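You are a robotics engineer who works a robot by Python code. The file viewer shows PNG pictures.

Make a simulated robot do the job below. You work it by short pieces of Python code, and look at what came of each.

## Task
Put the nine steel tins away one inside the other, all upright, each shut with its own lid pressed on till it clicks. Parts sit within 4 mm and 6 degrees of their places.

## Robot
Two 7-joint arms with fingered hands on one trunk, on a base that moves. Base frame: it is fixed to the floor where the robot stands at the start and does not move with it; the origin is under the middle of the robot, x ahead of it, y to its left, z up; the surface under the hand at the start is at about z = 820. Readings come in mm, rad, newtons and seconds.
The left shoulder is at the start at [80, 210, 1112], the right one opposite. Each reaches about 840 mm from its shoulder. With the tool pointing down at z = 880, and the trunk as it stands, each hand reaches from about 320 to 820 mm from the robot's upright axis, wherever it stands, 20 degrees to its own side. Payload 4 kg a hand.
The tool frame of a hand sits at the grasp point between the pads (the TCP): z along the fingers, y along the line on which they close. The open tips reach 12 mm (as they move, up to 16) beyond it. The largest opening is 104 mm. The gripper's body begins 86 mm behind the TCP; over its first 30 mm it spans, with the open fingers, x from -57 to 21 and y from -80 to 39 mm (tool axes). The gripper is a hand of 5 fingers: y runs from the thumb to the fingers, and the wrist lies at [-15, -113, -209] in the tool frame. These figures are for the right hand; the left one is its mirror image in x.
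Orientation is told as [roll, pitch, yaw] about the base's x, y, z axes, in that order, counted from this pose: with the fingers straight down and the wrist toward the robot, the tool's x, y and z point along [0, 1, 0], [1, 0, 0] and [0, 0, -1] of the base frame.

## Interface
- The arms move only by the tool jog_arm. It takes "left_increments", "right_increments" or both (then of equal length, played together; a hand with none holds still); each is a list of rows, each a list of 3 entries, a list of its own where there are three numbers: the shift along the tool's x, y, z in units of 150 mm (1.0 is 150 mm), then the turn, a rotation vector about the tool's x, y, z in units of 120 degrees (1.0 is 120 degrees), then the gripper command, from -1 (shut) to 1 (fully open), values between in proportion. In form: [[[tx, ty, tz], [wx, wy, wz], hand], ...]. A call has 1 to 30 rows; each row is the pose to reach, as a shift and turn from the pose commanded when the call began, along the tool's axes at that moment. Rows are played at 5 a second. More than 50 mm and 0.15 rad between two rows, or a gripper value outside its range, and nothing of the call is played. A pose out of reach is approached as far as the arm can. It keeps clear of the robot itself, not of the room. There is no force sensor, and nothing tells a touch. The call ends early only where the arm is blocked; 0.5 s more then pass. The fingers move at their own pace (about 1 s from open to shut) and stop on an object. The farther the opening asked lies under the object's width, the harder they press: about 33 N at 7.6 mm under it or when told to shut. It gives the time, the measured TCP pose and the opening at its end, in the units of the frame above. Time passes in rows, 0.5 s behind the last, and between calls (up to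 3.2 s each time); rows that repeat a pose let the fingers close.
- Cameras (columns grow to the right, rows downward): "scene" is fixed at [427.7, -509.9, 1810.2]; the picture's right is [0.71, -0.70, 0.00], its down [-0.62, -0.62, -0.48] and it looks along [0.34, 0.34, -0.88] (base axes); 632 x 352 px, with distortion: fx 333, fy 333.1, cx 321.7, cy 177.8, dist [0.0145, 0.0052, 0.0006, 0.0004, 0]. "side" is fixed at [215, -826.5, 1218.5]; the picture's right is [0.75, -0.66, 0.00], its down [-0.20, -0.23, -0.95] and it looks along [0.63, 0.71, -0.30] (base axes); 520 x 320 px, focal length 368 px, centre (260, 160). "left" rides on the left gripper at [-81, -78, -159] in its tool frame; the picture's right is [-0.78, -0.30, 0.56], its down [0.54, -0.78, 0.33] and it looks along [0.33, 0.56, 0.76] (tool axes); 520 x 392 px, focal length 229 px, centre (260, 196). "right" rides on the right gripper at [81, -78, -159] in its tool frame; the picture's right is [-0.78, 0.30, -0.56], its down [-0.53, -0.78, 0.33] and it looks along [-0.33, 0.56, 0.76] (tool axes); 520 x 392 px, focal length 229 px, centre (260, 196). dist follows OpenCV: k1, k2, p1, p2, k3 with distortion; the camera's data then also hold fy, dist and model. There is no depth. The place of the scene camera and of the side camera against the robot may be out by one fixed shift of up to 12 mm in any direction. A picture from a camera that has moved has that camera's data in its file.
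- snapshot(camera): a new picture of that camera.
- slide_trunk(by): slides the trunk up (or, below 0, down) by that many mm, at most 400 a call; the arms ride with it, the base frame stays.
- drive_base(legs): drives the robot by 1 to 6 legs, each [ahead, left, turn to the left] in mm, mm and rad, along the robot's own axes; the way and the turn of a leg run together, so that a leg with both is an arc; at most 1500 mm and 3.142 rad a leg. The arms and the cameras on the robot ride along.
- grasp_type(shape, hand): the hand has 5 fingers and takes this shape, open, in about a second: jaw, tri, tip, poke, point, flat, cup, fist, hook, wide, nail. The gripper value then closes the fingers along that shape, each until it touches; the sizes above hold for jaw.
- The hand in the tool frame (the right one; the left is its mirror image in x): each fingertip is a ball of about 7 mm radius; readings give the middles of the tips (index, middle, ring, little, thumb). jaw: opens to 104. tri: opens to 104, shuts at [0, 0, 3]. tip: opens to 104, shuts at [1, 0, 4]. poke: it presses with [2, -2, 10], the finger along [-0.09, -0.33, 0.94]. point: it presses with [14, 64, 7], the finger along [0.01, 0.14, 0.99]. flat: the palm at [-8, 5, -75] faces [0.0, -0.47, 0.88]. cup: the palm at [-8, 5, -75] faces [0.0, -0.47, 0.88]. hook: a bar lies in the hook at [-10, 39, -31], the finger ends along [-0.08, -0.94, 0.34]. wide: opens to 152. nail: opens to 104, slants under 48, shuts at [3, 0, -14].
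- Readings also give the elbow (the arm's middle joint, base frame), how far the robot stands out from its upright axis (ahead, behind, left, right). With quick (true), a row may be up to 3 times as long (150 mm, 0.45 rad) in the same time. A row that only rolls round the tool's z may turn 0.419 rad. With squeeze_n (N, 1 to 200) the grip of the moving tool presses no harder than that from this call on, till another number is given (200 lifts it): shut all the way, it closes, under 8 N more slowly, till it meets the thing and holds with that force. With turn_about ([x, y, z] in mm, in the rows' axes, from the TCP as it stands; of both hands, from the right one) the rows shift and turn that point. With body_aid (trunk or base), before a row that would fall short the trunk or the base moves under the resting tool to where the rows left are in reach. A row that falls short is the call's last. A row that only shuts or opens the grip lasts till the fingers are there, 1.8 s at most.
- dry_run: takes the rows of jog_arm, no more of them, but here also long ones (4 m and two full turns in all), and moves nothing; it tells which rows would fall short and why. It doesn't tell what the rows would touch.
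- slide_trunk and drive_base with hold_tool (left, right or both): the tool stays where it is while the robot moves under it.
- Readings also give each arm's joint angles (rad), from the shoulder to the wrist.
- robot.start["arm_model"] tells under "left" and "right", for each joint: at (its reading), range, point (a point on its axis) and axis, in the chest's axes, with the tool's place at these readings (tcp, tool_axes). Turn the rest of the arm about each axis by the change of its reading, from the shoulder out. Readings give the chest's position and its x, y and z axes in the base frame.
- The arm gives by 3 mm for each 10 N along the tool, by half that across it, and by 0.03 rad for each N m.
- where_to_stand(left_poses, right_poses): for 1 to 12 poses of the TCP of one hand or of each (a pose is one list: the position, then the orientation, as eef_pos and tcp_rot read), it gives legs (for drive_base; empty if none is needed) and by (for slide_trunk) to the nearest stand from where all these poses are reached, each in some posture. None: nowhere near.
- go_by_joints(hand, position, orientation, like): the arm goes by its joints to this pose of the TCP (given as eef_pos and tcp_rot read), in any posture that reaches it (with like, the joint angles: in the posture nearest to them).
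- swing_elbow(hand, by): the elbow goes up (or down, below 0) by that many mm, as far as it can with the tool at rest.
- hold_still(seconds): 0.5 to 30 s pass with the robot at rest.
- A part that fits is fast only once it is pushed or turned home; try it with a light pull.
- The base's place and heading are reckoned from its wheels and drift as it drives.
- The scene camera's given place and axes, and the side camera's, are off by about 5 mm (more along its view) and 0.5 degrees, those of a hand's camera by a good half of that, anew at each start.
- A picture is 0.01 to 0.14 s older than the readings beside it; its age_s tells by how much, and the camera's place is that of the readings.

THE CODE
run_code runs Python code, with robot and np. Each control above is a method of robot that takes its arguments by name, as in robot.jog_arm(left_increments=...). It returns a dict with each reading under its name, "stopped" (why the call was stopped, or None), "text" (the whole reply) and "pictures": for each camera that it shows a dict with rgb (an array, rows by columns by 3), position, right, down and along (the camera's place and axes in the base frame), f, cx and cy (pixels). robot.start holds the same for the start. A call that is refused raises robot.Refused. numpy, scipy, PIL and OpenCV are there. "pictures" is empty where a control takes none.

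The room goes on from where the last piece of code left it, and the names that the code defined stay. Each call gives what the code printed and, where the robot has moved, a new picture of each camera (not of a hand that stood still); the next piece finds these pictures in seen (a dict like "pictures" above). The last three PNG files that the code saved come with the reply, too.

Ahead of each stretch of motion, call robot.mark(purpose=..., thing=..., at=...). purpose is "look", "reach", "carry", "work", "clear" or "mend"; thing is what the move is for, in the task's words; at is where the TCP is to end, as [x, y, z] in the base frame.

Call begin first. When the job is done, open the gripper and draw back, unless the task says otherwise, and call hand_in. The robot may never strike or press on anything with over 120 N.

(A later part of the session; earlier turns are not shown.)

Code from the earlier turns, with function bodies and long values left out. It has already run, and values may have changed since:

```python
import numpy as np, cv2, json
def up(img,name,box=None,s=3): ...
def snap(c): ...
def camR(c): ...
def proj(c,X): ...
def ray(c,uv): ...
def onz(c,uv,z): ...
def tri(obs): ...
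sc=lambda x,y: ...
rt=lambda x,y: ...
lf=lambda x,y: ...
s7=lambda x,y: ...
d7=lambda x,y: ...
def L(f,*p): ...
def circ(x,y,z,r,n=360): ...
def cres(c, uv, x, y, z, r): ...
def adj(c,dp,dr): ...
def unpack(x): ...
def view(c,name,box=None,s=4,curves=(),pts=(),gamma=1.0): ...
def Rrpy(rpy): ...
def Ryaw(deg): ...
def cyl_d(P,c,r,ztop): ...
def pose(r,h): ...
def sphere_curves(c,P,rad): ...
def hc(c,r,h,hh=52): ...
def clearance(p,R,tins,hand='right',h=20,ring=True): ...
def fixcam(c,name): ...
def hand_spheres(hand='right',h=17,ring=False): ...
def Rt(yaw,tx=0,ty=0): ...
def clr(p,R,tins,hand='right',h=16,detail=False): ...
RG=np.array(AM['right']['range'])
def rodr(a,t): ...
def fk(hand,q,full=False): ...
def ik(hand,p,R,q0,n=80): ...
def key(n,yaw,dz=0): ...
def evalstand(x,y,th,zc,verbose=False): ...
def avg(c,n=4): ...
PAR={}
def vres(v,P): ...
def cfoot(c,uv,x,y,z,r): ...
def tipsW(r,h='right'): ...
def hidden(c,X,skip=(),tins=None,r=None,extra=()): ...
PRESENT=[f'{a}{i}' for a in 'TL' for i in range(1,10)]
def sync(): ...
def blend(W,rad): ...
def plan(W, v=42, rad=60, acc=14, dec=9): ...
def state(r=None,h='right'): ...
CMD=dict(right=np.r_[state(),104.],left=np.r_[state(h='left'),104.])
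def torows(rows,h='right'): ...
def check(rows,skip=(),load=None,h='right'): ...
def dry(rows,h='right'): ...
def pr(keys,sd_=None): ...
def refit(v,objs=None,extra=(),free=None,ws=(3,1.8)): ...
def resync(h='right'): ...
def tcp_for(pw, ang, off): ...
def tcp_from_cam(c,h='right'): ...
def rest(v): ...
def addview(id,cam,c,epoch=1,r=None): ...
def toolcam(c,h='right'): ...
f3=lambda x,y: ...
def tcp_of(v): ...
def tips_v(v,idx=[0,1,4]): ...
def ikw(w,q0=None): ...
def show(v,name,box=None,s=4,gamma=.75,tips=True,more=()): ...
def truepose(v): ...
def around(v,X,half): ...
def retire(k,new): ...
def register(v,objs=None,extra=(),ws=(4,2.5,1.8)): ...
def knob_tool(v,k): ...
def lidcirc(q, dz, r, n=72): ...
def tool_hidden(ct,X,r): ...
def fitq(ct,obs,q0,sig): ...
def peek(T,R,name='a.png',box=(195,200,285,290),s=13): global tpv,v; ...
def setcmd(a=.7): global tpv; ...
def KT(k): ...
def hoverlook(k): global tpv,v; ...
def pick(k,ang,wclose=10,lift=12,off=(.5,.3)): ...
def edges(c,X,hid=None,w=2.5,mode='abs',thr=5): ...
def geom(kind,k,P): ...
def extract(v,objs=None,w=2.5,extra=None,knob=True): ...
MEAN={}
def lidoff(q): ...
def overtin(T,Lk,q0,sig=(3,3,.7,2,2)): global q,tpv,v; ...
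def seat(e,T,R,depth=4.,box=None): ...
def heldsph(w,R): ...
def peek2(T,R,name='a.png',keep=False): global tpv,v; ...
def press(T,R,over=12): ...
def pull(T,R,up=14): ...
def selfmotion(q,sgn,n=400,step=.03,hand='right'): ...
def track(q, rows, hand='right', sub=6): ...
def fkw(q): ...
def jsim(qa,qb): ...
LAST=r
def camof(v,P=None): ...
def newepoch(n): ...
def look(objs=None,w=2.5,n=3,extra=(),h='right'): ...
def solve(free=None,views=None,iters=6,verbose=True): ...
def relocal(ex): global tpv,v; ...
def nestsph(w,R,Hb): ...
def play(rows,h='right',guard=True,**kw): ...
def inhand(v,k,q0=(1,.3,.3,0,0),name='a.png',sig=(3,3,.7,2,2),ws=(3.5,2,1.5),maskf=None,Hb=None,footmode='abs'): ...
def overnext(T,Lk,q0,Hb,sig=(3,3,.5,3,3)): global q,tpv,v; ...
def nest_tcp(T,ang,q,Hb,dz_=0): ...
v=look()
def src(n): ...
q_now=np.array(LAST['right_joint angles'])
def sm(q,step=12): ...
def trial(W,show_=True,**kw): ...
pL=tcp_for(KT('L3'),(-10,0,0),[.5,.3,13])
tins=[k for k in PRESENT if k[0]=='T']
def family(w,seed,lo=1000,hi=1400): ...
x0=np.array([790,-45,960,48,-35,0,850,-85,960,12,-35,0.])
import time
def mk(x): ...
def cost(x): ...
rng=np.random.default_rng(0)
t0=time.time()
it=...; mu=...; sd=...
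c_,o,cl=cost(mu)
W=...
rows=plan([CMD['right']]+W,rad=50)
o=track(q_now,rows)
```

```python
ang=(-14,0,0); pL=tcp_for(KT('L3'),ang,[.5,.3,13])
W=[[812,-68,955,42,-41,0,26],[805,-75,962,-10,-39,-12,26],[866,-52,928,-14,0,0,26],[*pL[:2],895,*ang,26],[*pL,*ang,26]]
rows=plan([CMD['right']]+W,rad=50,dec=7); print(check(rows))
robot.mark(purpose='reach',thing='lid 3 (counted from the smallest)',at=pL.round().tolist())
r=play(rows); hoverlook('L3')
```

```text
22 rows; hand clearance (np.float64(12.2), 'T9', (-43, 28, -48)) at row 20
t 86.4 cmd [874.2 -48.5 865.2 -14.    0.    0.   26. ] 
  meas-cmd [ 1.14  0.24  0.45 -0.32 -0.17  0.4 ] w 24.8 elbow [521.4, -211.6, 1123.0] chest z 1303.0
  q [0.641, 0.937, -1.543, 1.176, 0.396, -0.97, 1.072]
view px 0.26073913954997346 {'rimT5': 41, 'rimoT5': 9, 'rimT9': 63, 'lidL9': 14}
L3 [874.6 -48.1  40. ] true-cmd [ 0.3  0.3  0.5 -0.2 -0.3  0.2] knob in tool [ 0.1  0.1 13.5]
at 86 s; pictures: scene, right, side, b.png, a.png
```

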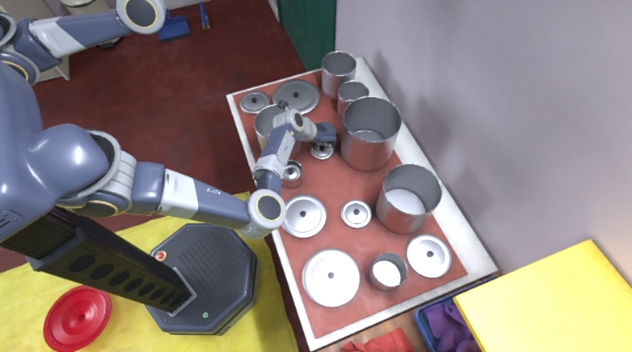

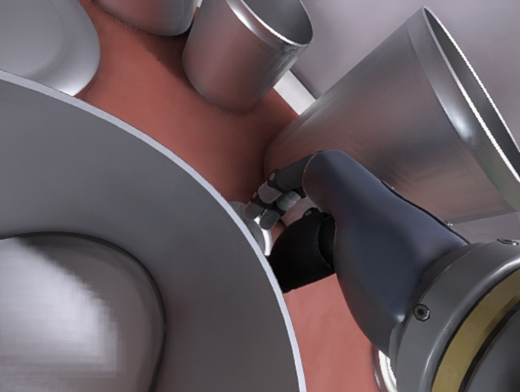

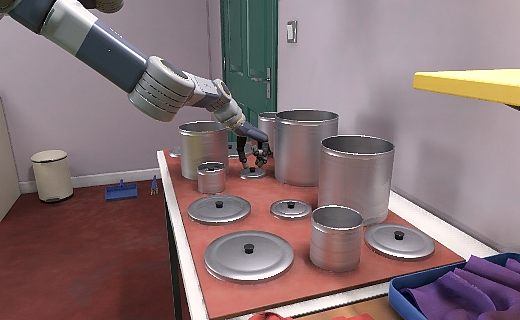

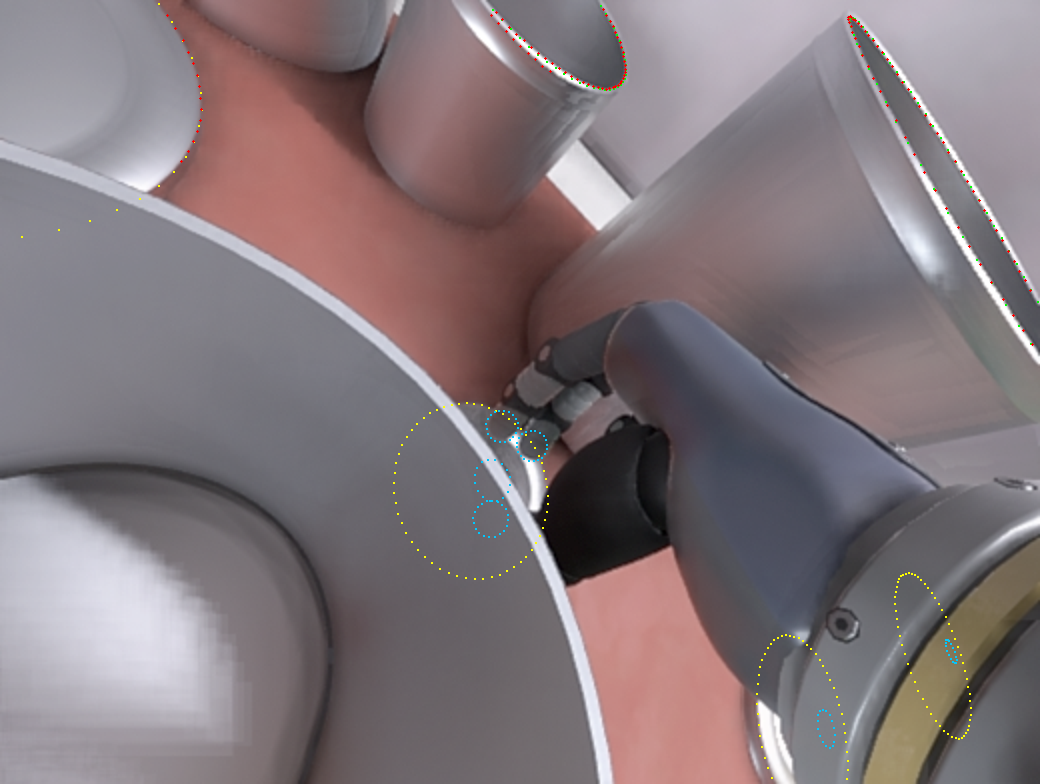

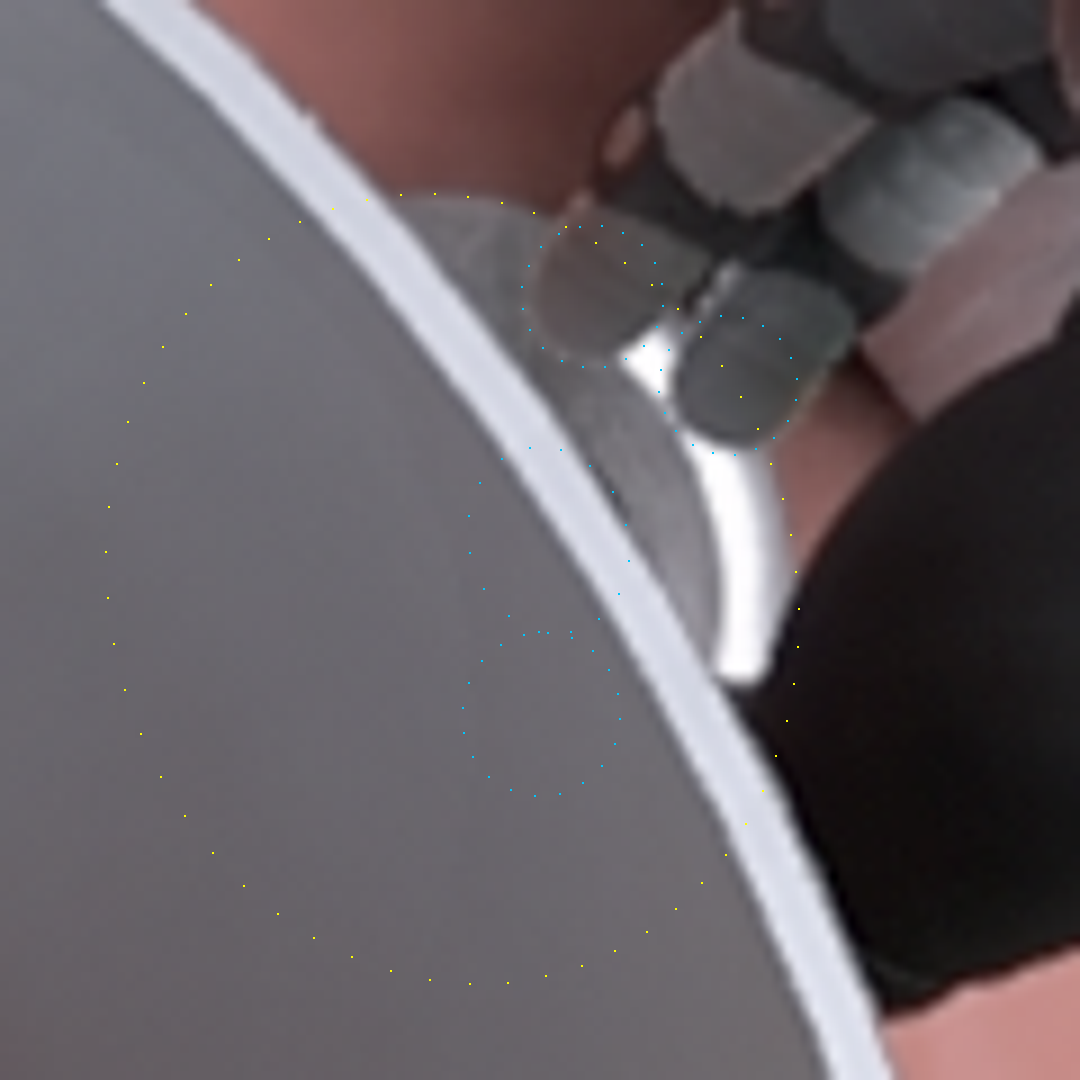

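```python
ok=pick('L3',ang)
for yw in (-30,-14,0,15,30):
    p=tcp_for(PAR['T3'][:3]+[0,0,5],(yw,0,0),[1,.3,22.8]); 
    print(yw,clr(p-[0,0,25],Rt(yw),[k for k in tins if k!='T3'],h=7,detail=True)[:1],ikw([*p,yw,0,0]))
```

```text
t 88.8 cmd [874.2 -48.5 854.6 -14.    0.    0.   10. ] 
  meas-cmd [ 0.04 -1.66 -1.65 -0.21 -0.23  0.29] w 13.4 elbow [519.3, -211.8, 1117.5] chest z 1303.0
  q [0.635, 0.918, -1.545, 1.148, 0.377, -0.942, 1.077]
[[8.5, 12.6, 3.6], [-9.0, 13.4, 2.7], [-24.9, -5.8, -63.6], [-35.4, -6.8, -68.8], [-0.1, -12.5, 3.1]]
t 90.4 cmd [874.2 -48.5 865.6 -14.    0.    0.   10. ] 
  meas-cmd [ 0.34  1.04  0.45 -0.15 -0.17  0.34] w 13.1 elbow [519.0, -217.3, 1121.5] chest z 1303.0
  q [0.646, 0.927, -1.534, 1.185, 0.386, -0.976, 1.066]
[[8.4, 12.8, 4.2], [-9.0, 13.4, 2.7], [-26.7, -4.6, -64.5], [-38.0, -5.4, -70.7], [-1.0, -12.0, 3.6]]
-30 [(np.float64(46.6), 'T7', (6, 10, -86))] (array([ 1.08,  0.68, -1.68,  1.86,  0.07, -1.53,  1.24]), np.float64(0.0), np.float64(0.48), array([ 410., -228., 1068.]))
-14 [(np.float64(41.8), 'T7', (12, 23, -74))] (array([ 1.21,  0.77, -1.78,  1.9 ,  0.21, -1.31,  1.02]), np.float64(0.0), np.float64(0.66), array([ 395., -256., 1088.]))
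0 [(np.float64(36.9), 'T7', (12, 23, -74))] (array([ 1.28,  0.85, -1.81,  1.89,  0.38, -1.12,  0.77]), np.float64(0.0), np.float64(0.58), array([ 385., -275., 1106.]))
15 [(np.float64(29.5), 'T7', (10, 38, -38))] (array([ 1.32,  0.93, -1.82,  1.85,  0.63, -0.95,  0.44]), np.float64(0.0), np.float64(0.55), array([ 381., -292., 1126.]))
30 [(np.float64(23.4), 'T7', (10, 38, -38))] (array([ 1.3 ,  1.03, -1.82,  1.78,  0.95, -0.82,  0.06]), np.float64(0.0), np.float64(0.57), array([ 389., -307., 1152.]))
at 90 s; pictures: scene, right, side
```

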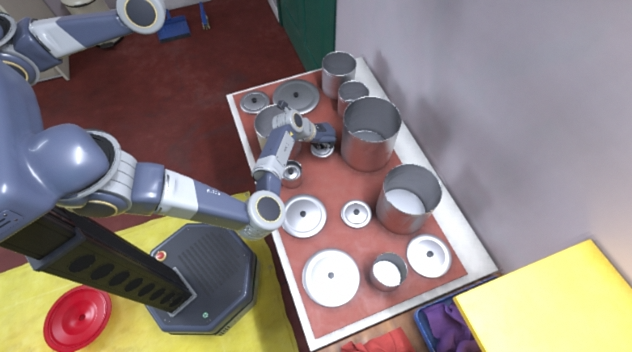

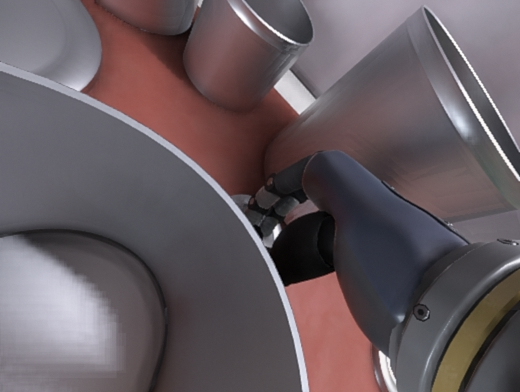

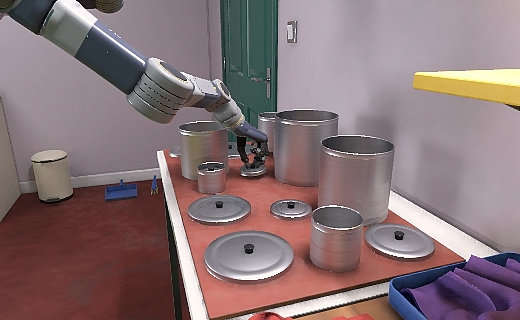

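```python
PRESENT.remove('L3'); R=MEAN['L3'][2]; q=np.array([.8,.3,.5,0,0])
p=tcp_for(PAR['T3'][:3]+[0,0,6],ang,lidoff(q)); c=CMD['right']
rows=plan([c,[c[0]-6,c[1]-2,905,*ang,10],[800,-78,938,*ang,10],[p[0]+8,p[1]-2,p[2]+10,*ang,10],[*p,*ang,10]],v=30,rad=35,acc=10,dec=6)
print(check(rows,skip=('T3',),load=(R,22))); print(rows[:,:3].round())
robot.mark(purpose='carry',thing='lid 3 to tin 3 (counted from the smallest)',at=p.round().tolist())
r=play(rows); e=overtin('T3','L3',q)
```

```text
11 rows; hand clearance (np.float64(12.7), 'T9', (-43, 28, -48)) at row 0; load (24.8, 'T7', 6)
[[873. -49. 871.]
 [870. -50. 884.]
 [859. -54. 903.]
 [838. -63. 919.]
 [814. -71. 930.]
 [786. -73. 936.]
 [762. -70. 936.]
 [744. -66. 934.]
 [731. -63. 930.]
 [724. -61. 926.]
 [722. -61. 924.]]
t 93.0 cmd [721.7 -60.9 923.7 -14.    0.    0.   10. ] 
  meas-cmd [-1.09  0.57  0.95 -0.27 -0.17  0.34] w 13.2 elbow [409.4, -274.4, 1111.0] chest z 1303.3
  q [1.185, 0.866, -1.845, 1.908, 0.243, -1.281, 1.141]
in hand [ 0.14  2.83  1.98 -1.98 -1.81] +- [0.3 0.2 0.7 1.  1.3] bottom centre [-0.57  3.61 24.45] n [52, 8, 7]
true-cmd [-1.8  0.8  0.5 -0.2 -0.2  0.3] lid bottom - rim [ 1.16 -1.24  5.1 ] tilt deg [ 1.7 -2. ] sd view
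at 93 s; pictures: scene, right, side, b.png, a.png
```

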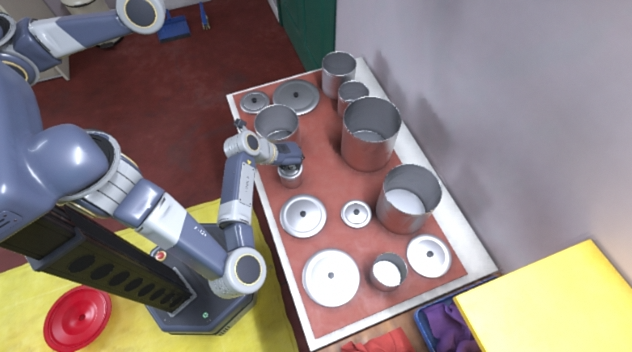

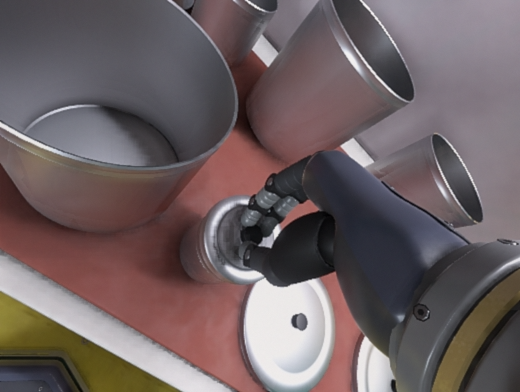

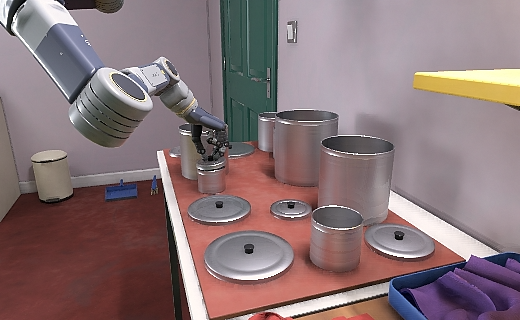

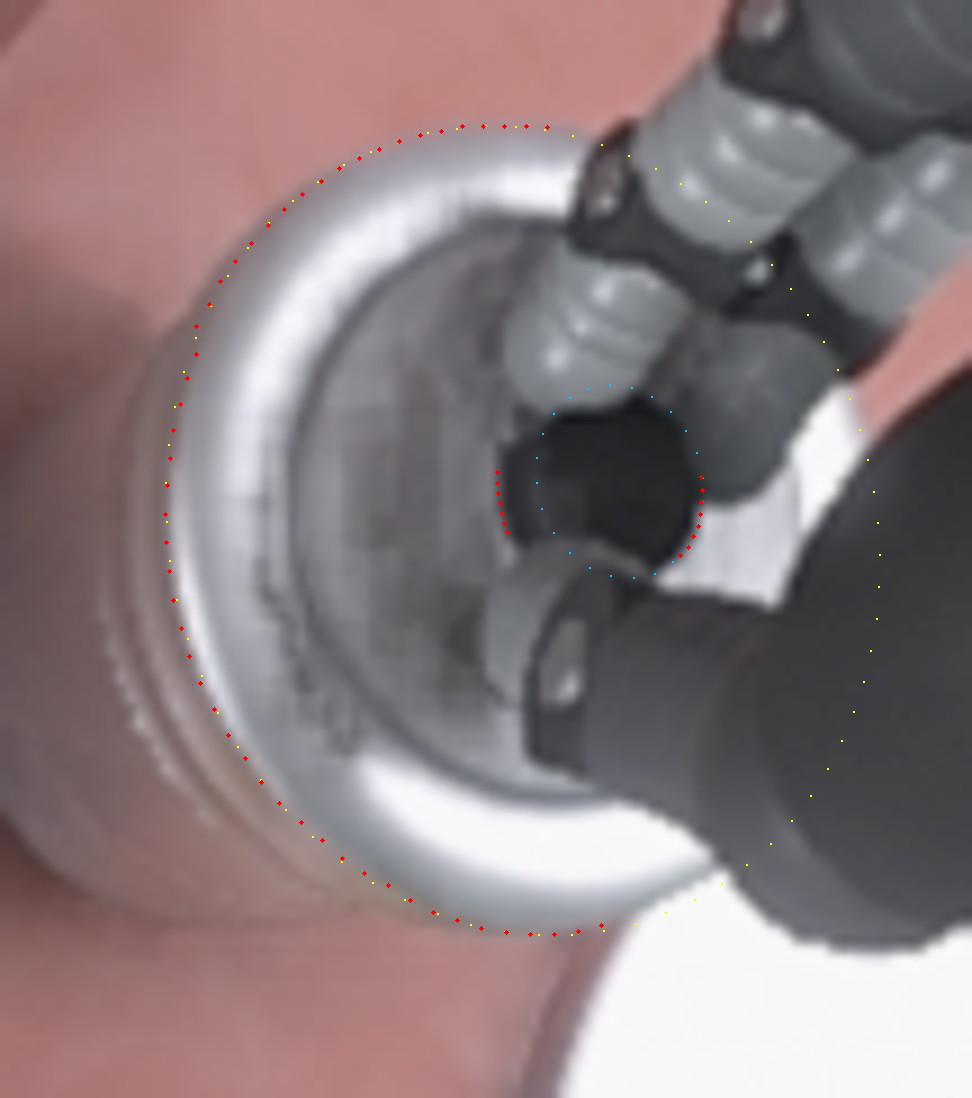

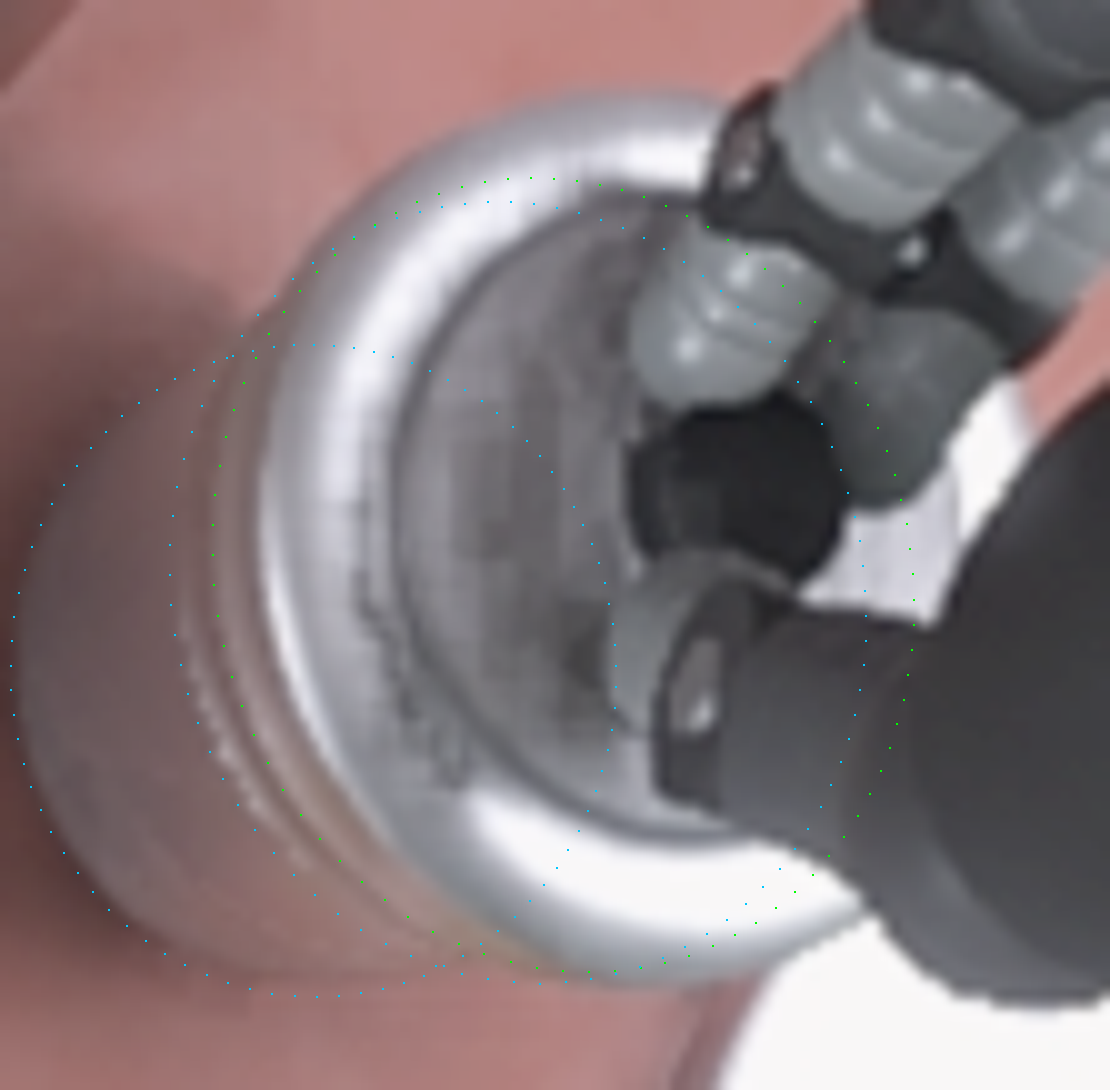

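```python
e=e+np.array([-.22,.36,.5])
robot.mark(purpose='carry',thing='lid 3 onto tin 3 (counted from the smallest)',at=[722,-60,915])
rt=seat(e,'T3',R)
```

```text
t 94.3 cmd [718.9 -59.2 914.6 -14.    0.    0.   10. ] 
  meas-cmd [ 2.08 -1.   -2.19 -0.27 -0.11  0.34] w 13.1 elbow [405.1, -271.8, 1107.6] chest z 1306.0
  q [1.194, 0.848, -1.868, 1.883, 0.218, -1.255, 1.147]
[[8.4, 12.8, 4.2], [-9.0, 13.4, 2.7], [-26.7, -4.6, -64.5], [-38.0, -5.4, -70.7], [-0.1, -13.1, 3.2]]
true [719.9 -60.2 913.6 -14.2  -0.2   0.3] true-cmd [ 1.  -1.  -1.  -0.2 -0.2  0.3] rim in tool [ 0.5  2.1 19. ]
at 94 s; pictures: scene, right, side, a.png
```

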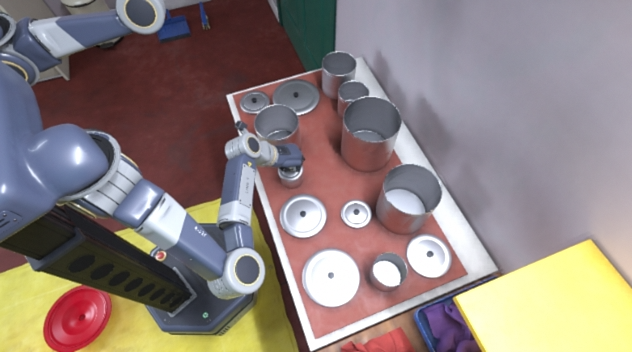

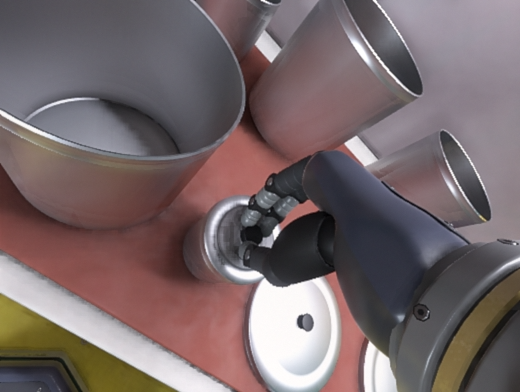

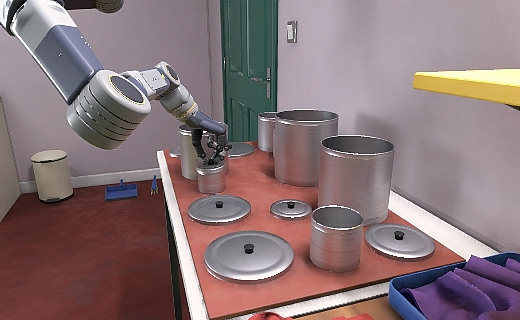

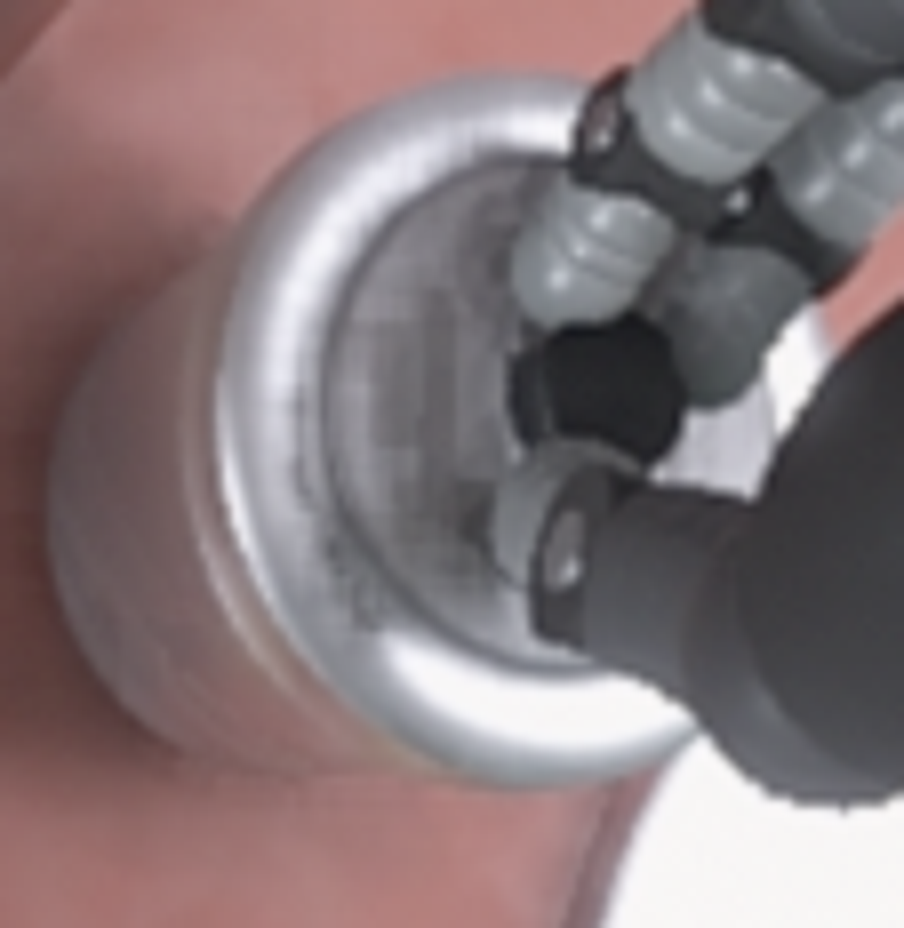

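```python
rt=press('T3',R)
```

```text
t 95.7 cmd [718.9 -59.2 897.4 -14.    0.    0.   10. ] 
  meas-cmd [ 1.68  0.1  11.25 -0.26 -0.69  0.69] w 13.9 elbow [404.8, -268.3, 1104.9] chest z 1303.9
  q [1.201, 0.836, -1.874, 1.866, 0.204, -1.23, 1.145]
[[9.2, 13.5, 4.4], [-9.8, 14.1, 3.3], [-26.7, -4.6, -64.5], [-38.0, -5.4, -70.7], [-1.0, -11.3, 1.8]]
true [720.1 -59.2 909.2 -14.2  -0.6   0.6] true-cmd [ 1.2  0.  11.9 -0.2 -0.6  0.6] rim in tool [-0.6  2.1 14.6]
at 96 s; pictures: scene, right, side, a.png
```

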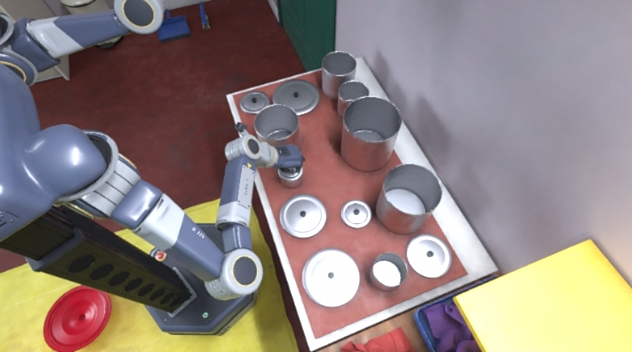

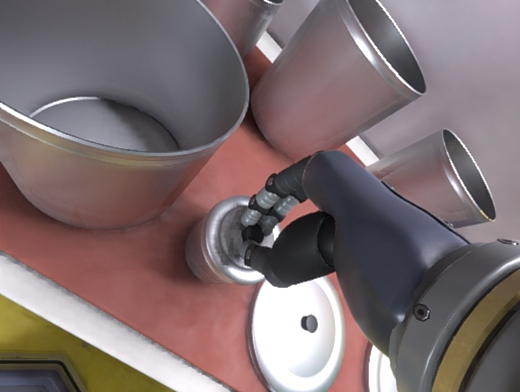

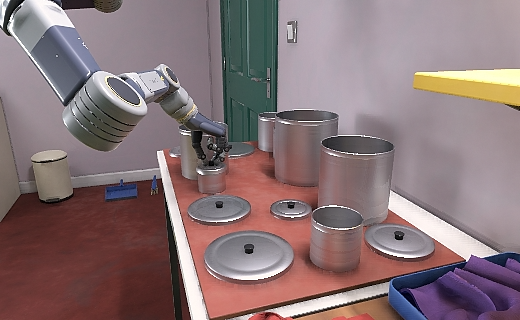

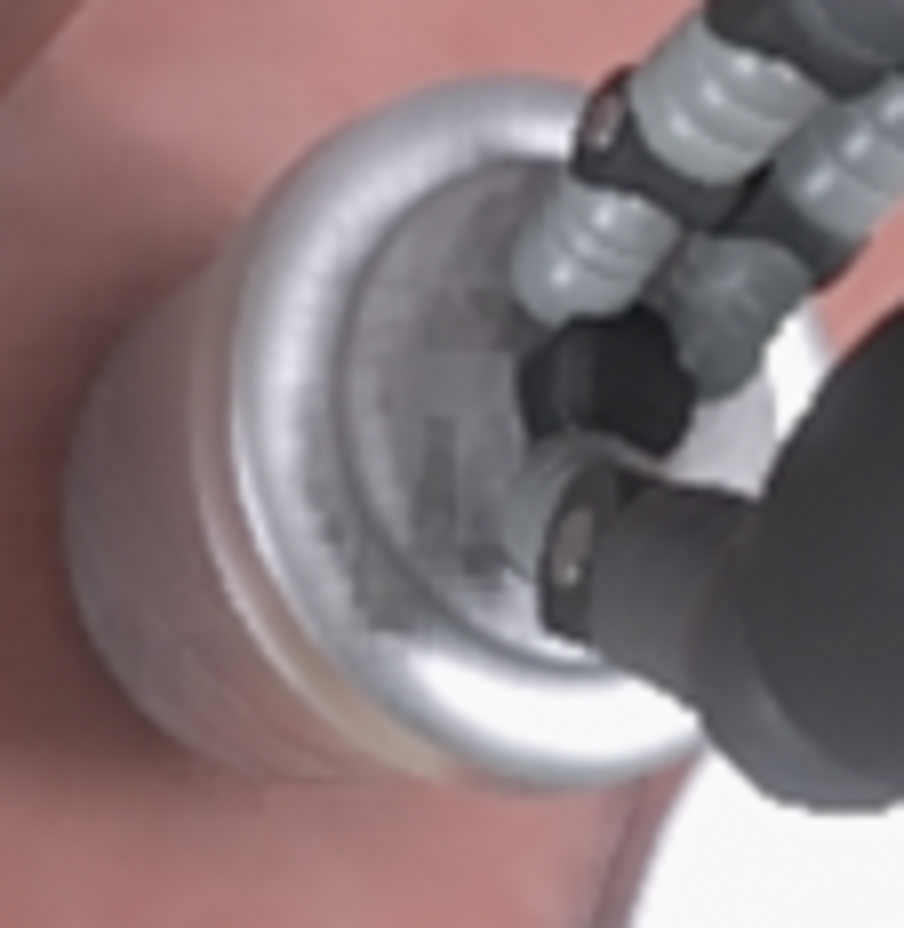

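```python
pull('T3',R)
```

```text
t 97.1 cmd [718.9 -59.2 923.4 -14.    0.    0.   10. ] 
  meas-cmd [ 1.78 -1.2  -1.05 -0.15 -0.17  0.4 ] w 13.3 elbow [404.6, -274.0, 1109.2] chest z 1303.4
  q [1.19, 0.848, -1.843, 1.901, 0.232, -1.279, 1.129]
[[9.1, 14.0, 4.0], [-8.7, 13.1, 2.7], [-26.7, -4.6, -64.5], [-38.0, -5.4, -70.7], [0.1, -12.4, 2.8]]
true [719.9 -59.6 921.5 -14.1  -0.1   0.2] true-cmd [ 0.9 -0.4 -1.8 -0.1 -0.1  0.2] rim in tool [-0.1  2.3 26.9]
at 97 s; pictures: scene, right, side, b.png, c.png
```

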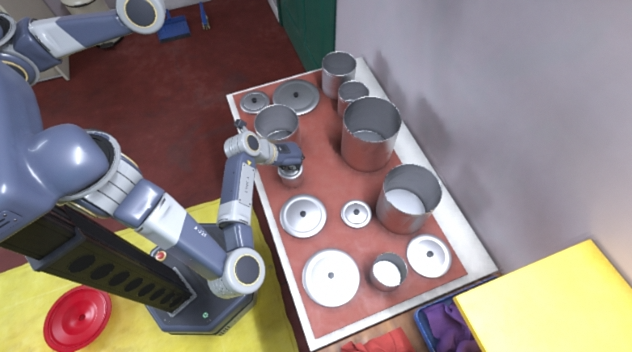

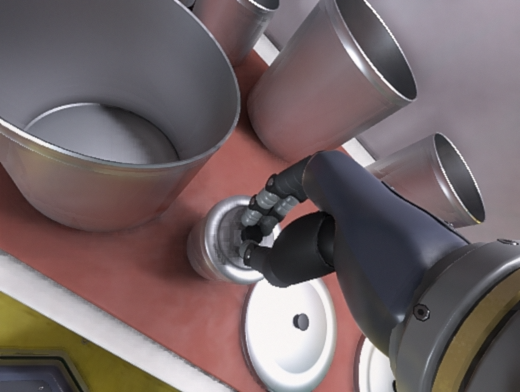

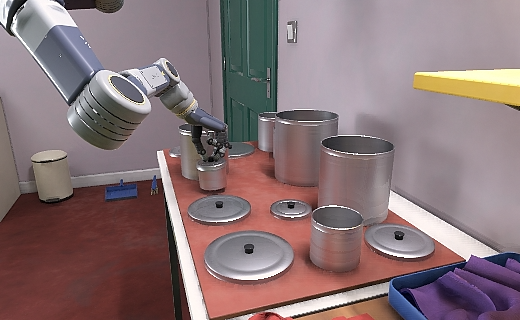

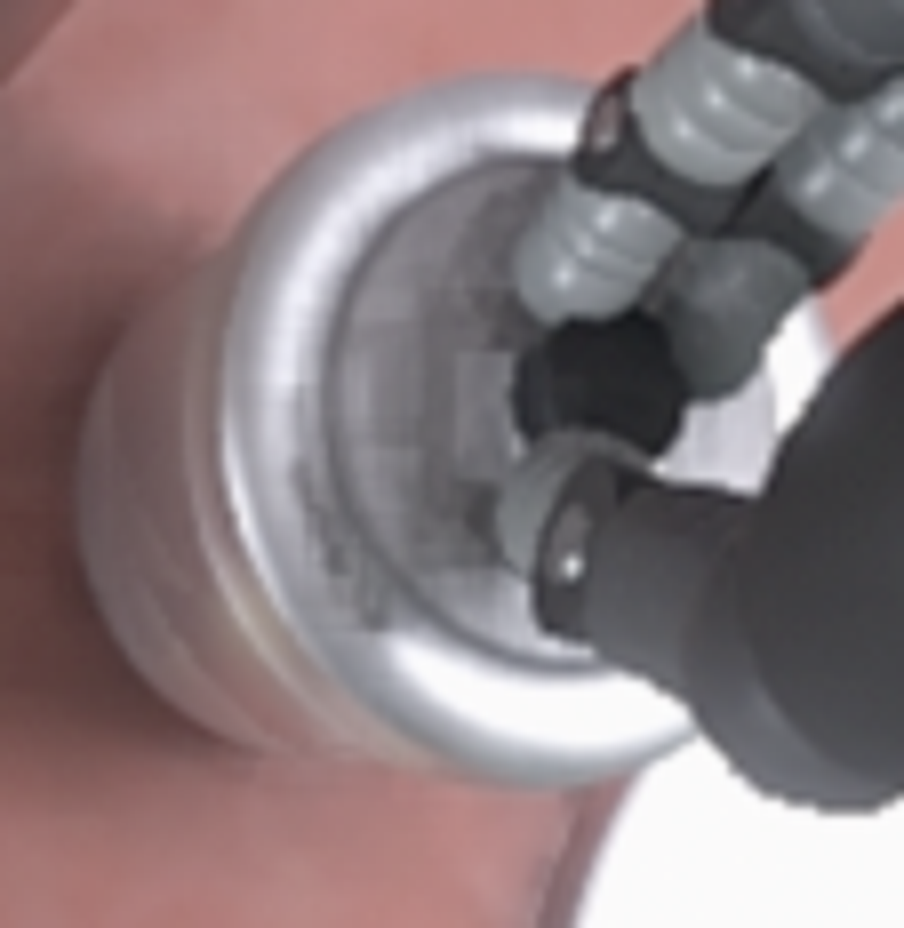

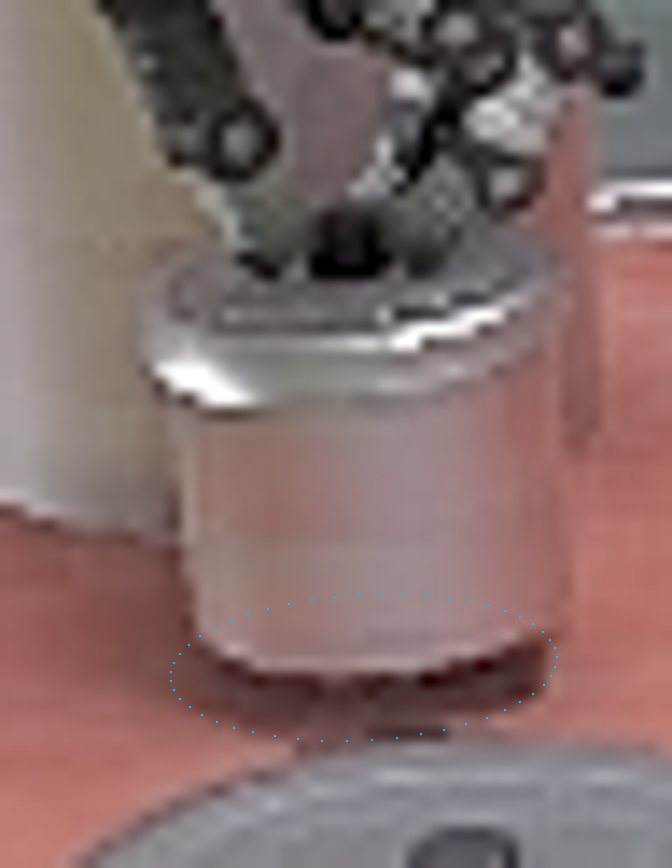

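```python
PRESENT.remove('T3'); Hb=80.15
q=inhand(v,'L3',(0,2.3,1,-3,0),name='b.png',sig=(3,3,.5,3,3),Hb=Hb); setcmd(.5)
tins=[k for k in PRESENT if k[0]=='T']; q_now=np.array(LAST['right_joint angles'])
for yw in (-14,-30,-45,-60):
    a=(yw,-q[3],-q[4]); p=nest_tcp('T4',a,q,Hb,0); p[2]=PAR['T4'][2]+20+Hb+1; c=CMD['right']
    rows=plan([c,[c[0],c[1]-5,965,*c[3:]],[725,-200,1000,(yw-14)/2,*a[1:],10],[p[0]+3,p[1]+50,p[2]+5,*a,10],[*p,*a,10]],v=36,rad=50,acc=9,dec=7)
    o=track(q_now,rows); print(yw,check(rows,load=(R,Hb)),o[-1].round(2),o[:,5].max().round(2))
for yw in (-70,-65,-60,-55,-50,-20,-15,-10,-5,0,10):
    p=tcp_for(KT('L4'),(yw,0,0),[.5,.3,1.4]); print(yw,min(clr(p+[0,0,dz_],Rt(yw),tins,h=13,detail=True)[0] for dz_ in range(0,120,10)))
```

```text
in hand [-0.56  3.61  2.93 -2.75 -1.31] +- [0.2 0.2 0.6 0.2 0.3] bottom centre [-1.07  4.69 25.39] n [53, 8, 7, 29]
-14 18 rows; hand clearance (np.float64(44.5), 'T7', (11, 30, -56)) at row 0; load (21.0, 'T4', 17) [ 697.73 -480.21 1016.04  -14.      1.55    1.28   -1.35    1.07    1.41   -1.05   -0.33 1209.75] 1.28
-30 18 rows; hand clearance (np.float64(44.5), 'T7', (11, 30, -56)) at row 0; load (21.0, 'T4', 17) [ 698.21 -479.37 1016.04  -30.      1.57    1.24   -1.35    1.19    1.15   -1.05    0.1  1201.04] 1.24
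-45 18 rows; hand clearance (np.float64(44.5), 'T7', (11, 30, -56)) at row 0; load (21.0, 'T4', 17) [ 698.87 -478.73 1016.04  -45.      1.54    1.21   -1.33    1.26    0.91   -1.12    0.48 1190.78] 1.21
-60 18 rows; hand clearance (np.float64(44.5), 'T7', (11, 30, -56)) at row 0; load (21.0, 'T4', 17) [ 699.66 -478.28 1016.04  -60.      1.49    1.18   -1.29    1.28    0.71   -1.25    0.79 1181.17] 1.18
-70 (np.float64(14.9), 'T8', (10, 40, -38))
-65 (np.float64(13.8), 'T8', (10, 40, -38))
-60 (np.float64(13.1), 'T8', (10, 40, -38))
-55 (np.float64(12.5), 'T8', (-8, 46, -38))
-50 (np.float64(10.4), 'T8', (-8, 46, -38))
-20 (np.float64(7.6), 'T8', (-8, 46, -38))
-15 (np.float64(9.0), 'T8', (-8, 46, -38))
-10 (np.float64(9.4), 'T8', (-27, 35, -38))
-5 (np.float64(7.1), 'T8', (-43, 28, -48))
0 (np.float64(4.9), 'T8', (-43, 28, -48))
10 (np.float64(2.1), 'T8', (-43, 28, -48))
at 97 s; pictures: b.png
```

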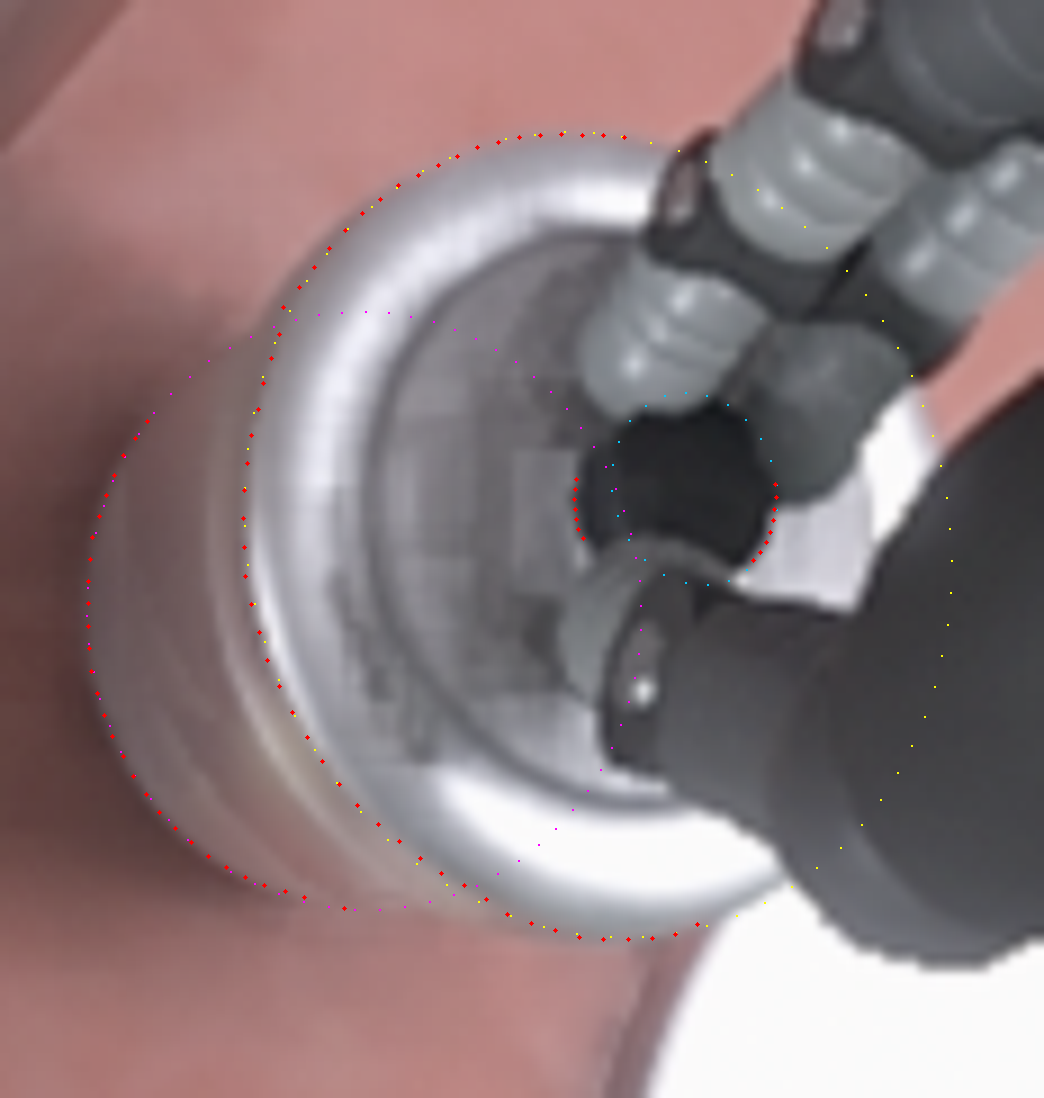

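```python
yw=-48; a=(yw,-q[3],-q[4]); p=nest_tcp('T4',a,q,Hb,0); p[2]=PAR['T4'][2]+18+Hb+2; c=CMD['right']
rows=plan([c,[c[0],c[1]-5,965,*c[3:]],[725,-200,1000,(yw-14)/2,*a[1:],10],[p[0]+3,p[1]+50,p[2]+6,*a,10],[*p,*a,10]],v=36,rad=50,acc=8,dec=6)
print(check(rows,load=(R,Hb)))
robot.mark(purpose='carry',thing='shut tin 3 into tin 4 (counted from the smallest)',at=p.round().tolist())
r=play(rows); print(r['right_fingertips']); el,ef=overnext('T4','L3',(0,2.8,1.5,-3.5,-1),Hb)
```

```text
18 rows; hand clearance (np.float64(44.5), 'T7', (11, 30, -56)) at row 0; load (20.0, 'T4', 17)
t 101.8 cmd [ 699.  -478.6 1015.   -48.     2.8    1.3   10. ] 
  meas-cmd [-1.01  0.22 -2.84 -0.06 -0.06  0.47] w 13.3 elbow [325.1, -324.9, 1190.3] chest z 1305.5
  q [1.545, 1.196, -1.339, 1.265, 0.869, -1.126, 0.546]
[[7.6, 13.2, 3.6], [-8.7, 13.1, 2.7], [-26.7, -4.6, -64.5], [-38.0, -5.4, -70.7], [-1.3, -10.7, 2.6]]
view px 0.19040112082045973 {'rimT4': 19, 'rimoT4': 31, 'rimT8': 36, 'rimoT8': 12, 'lidL4': 41, 'lidL6': 90, 'knobL6': 14, 'lidL8': 45}
in hand [-0.14  3.45  2.02 -4.02 -2.29] +- [0.2 0.2 0.5 0.3 0.3] bottom centre [-1.03  5.03 24.45] n [39, 8, 7, 30]
T4 [ 700.9 -481.4  915.    42.9] true-cmd [ 0.1  1.1 -2.2  0.1  0.1  0.3] lid - rim [ 0.5  1.  83.6] foot - rim [ 0.8 -0.6 15.5]
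at 102 s; pictures: scene, right, side, b.png, a.png
```

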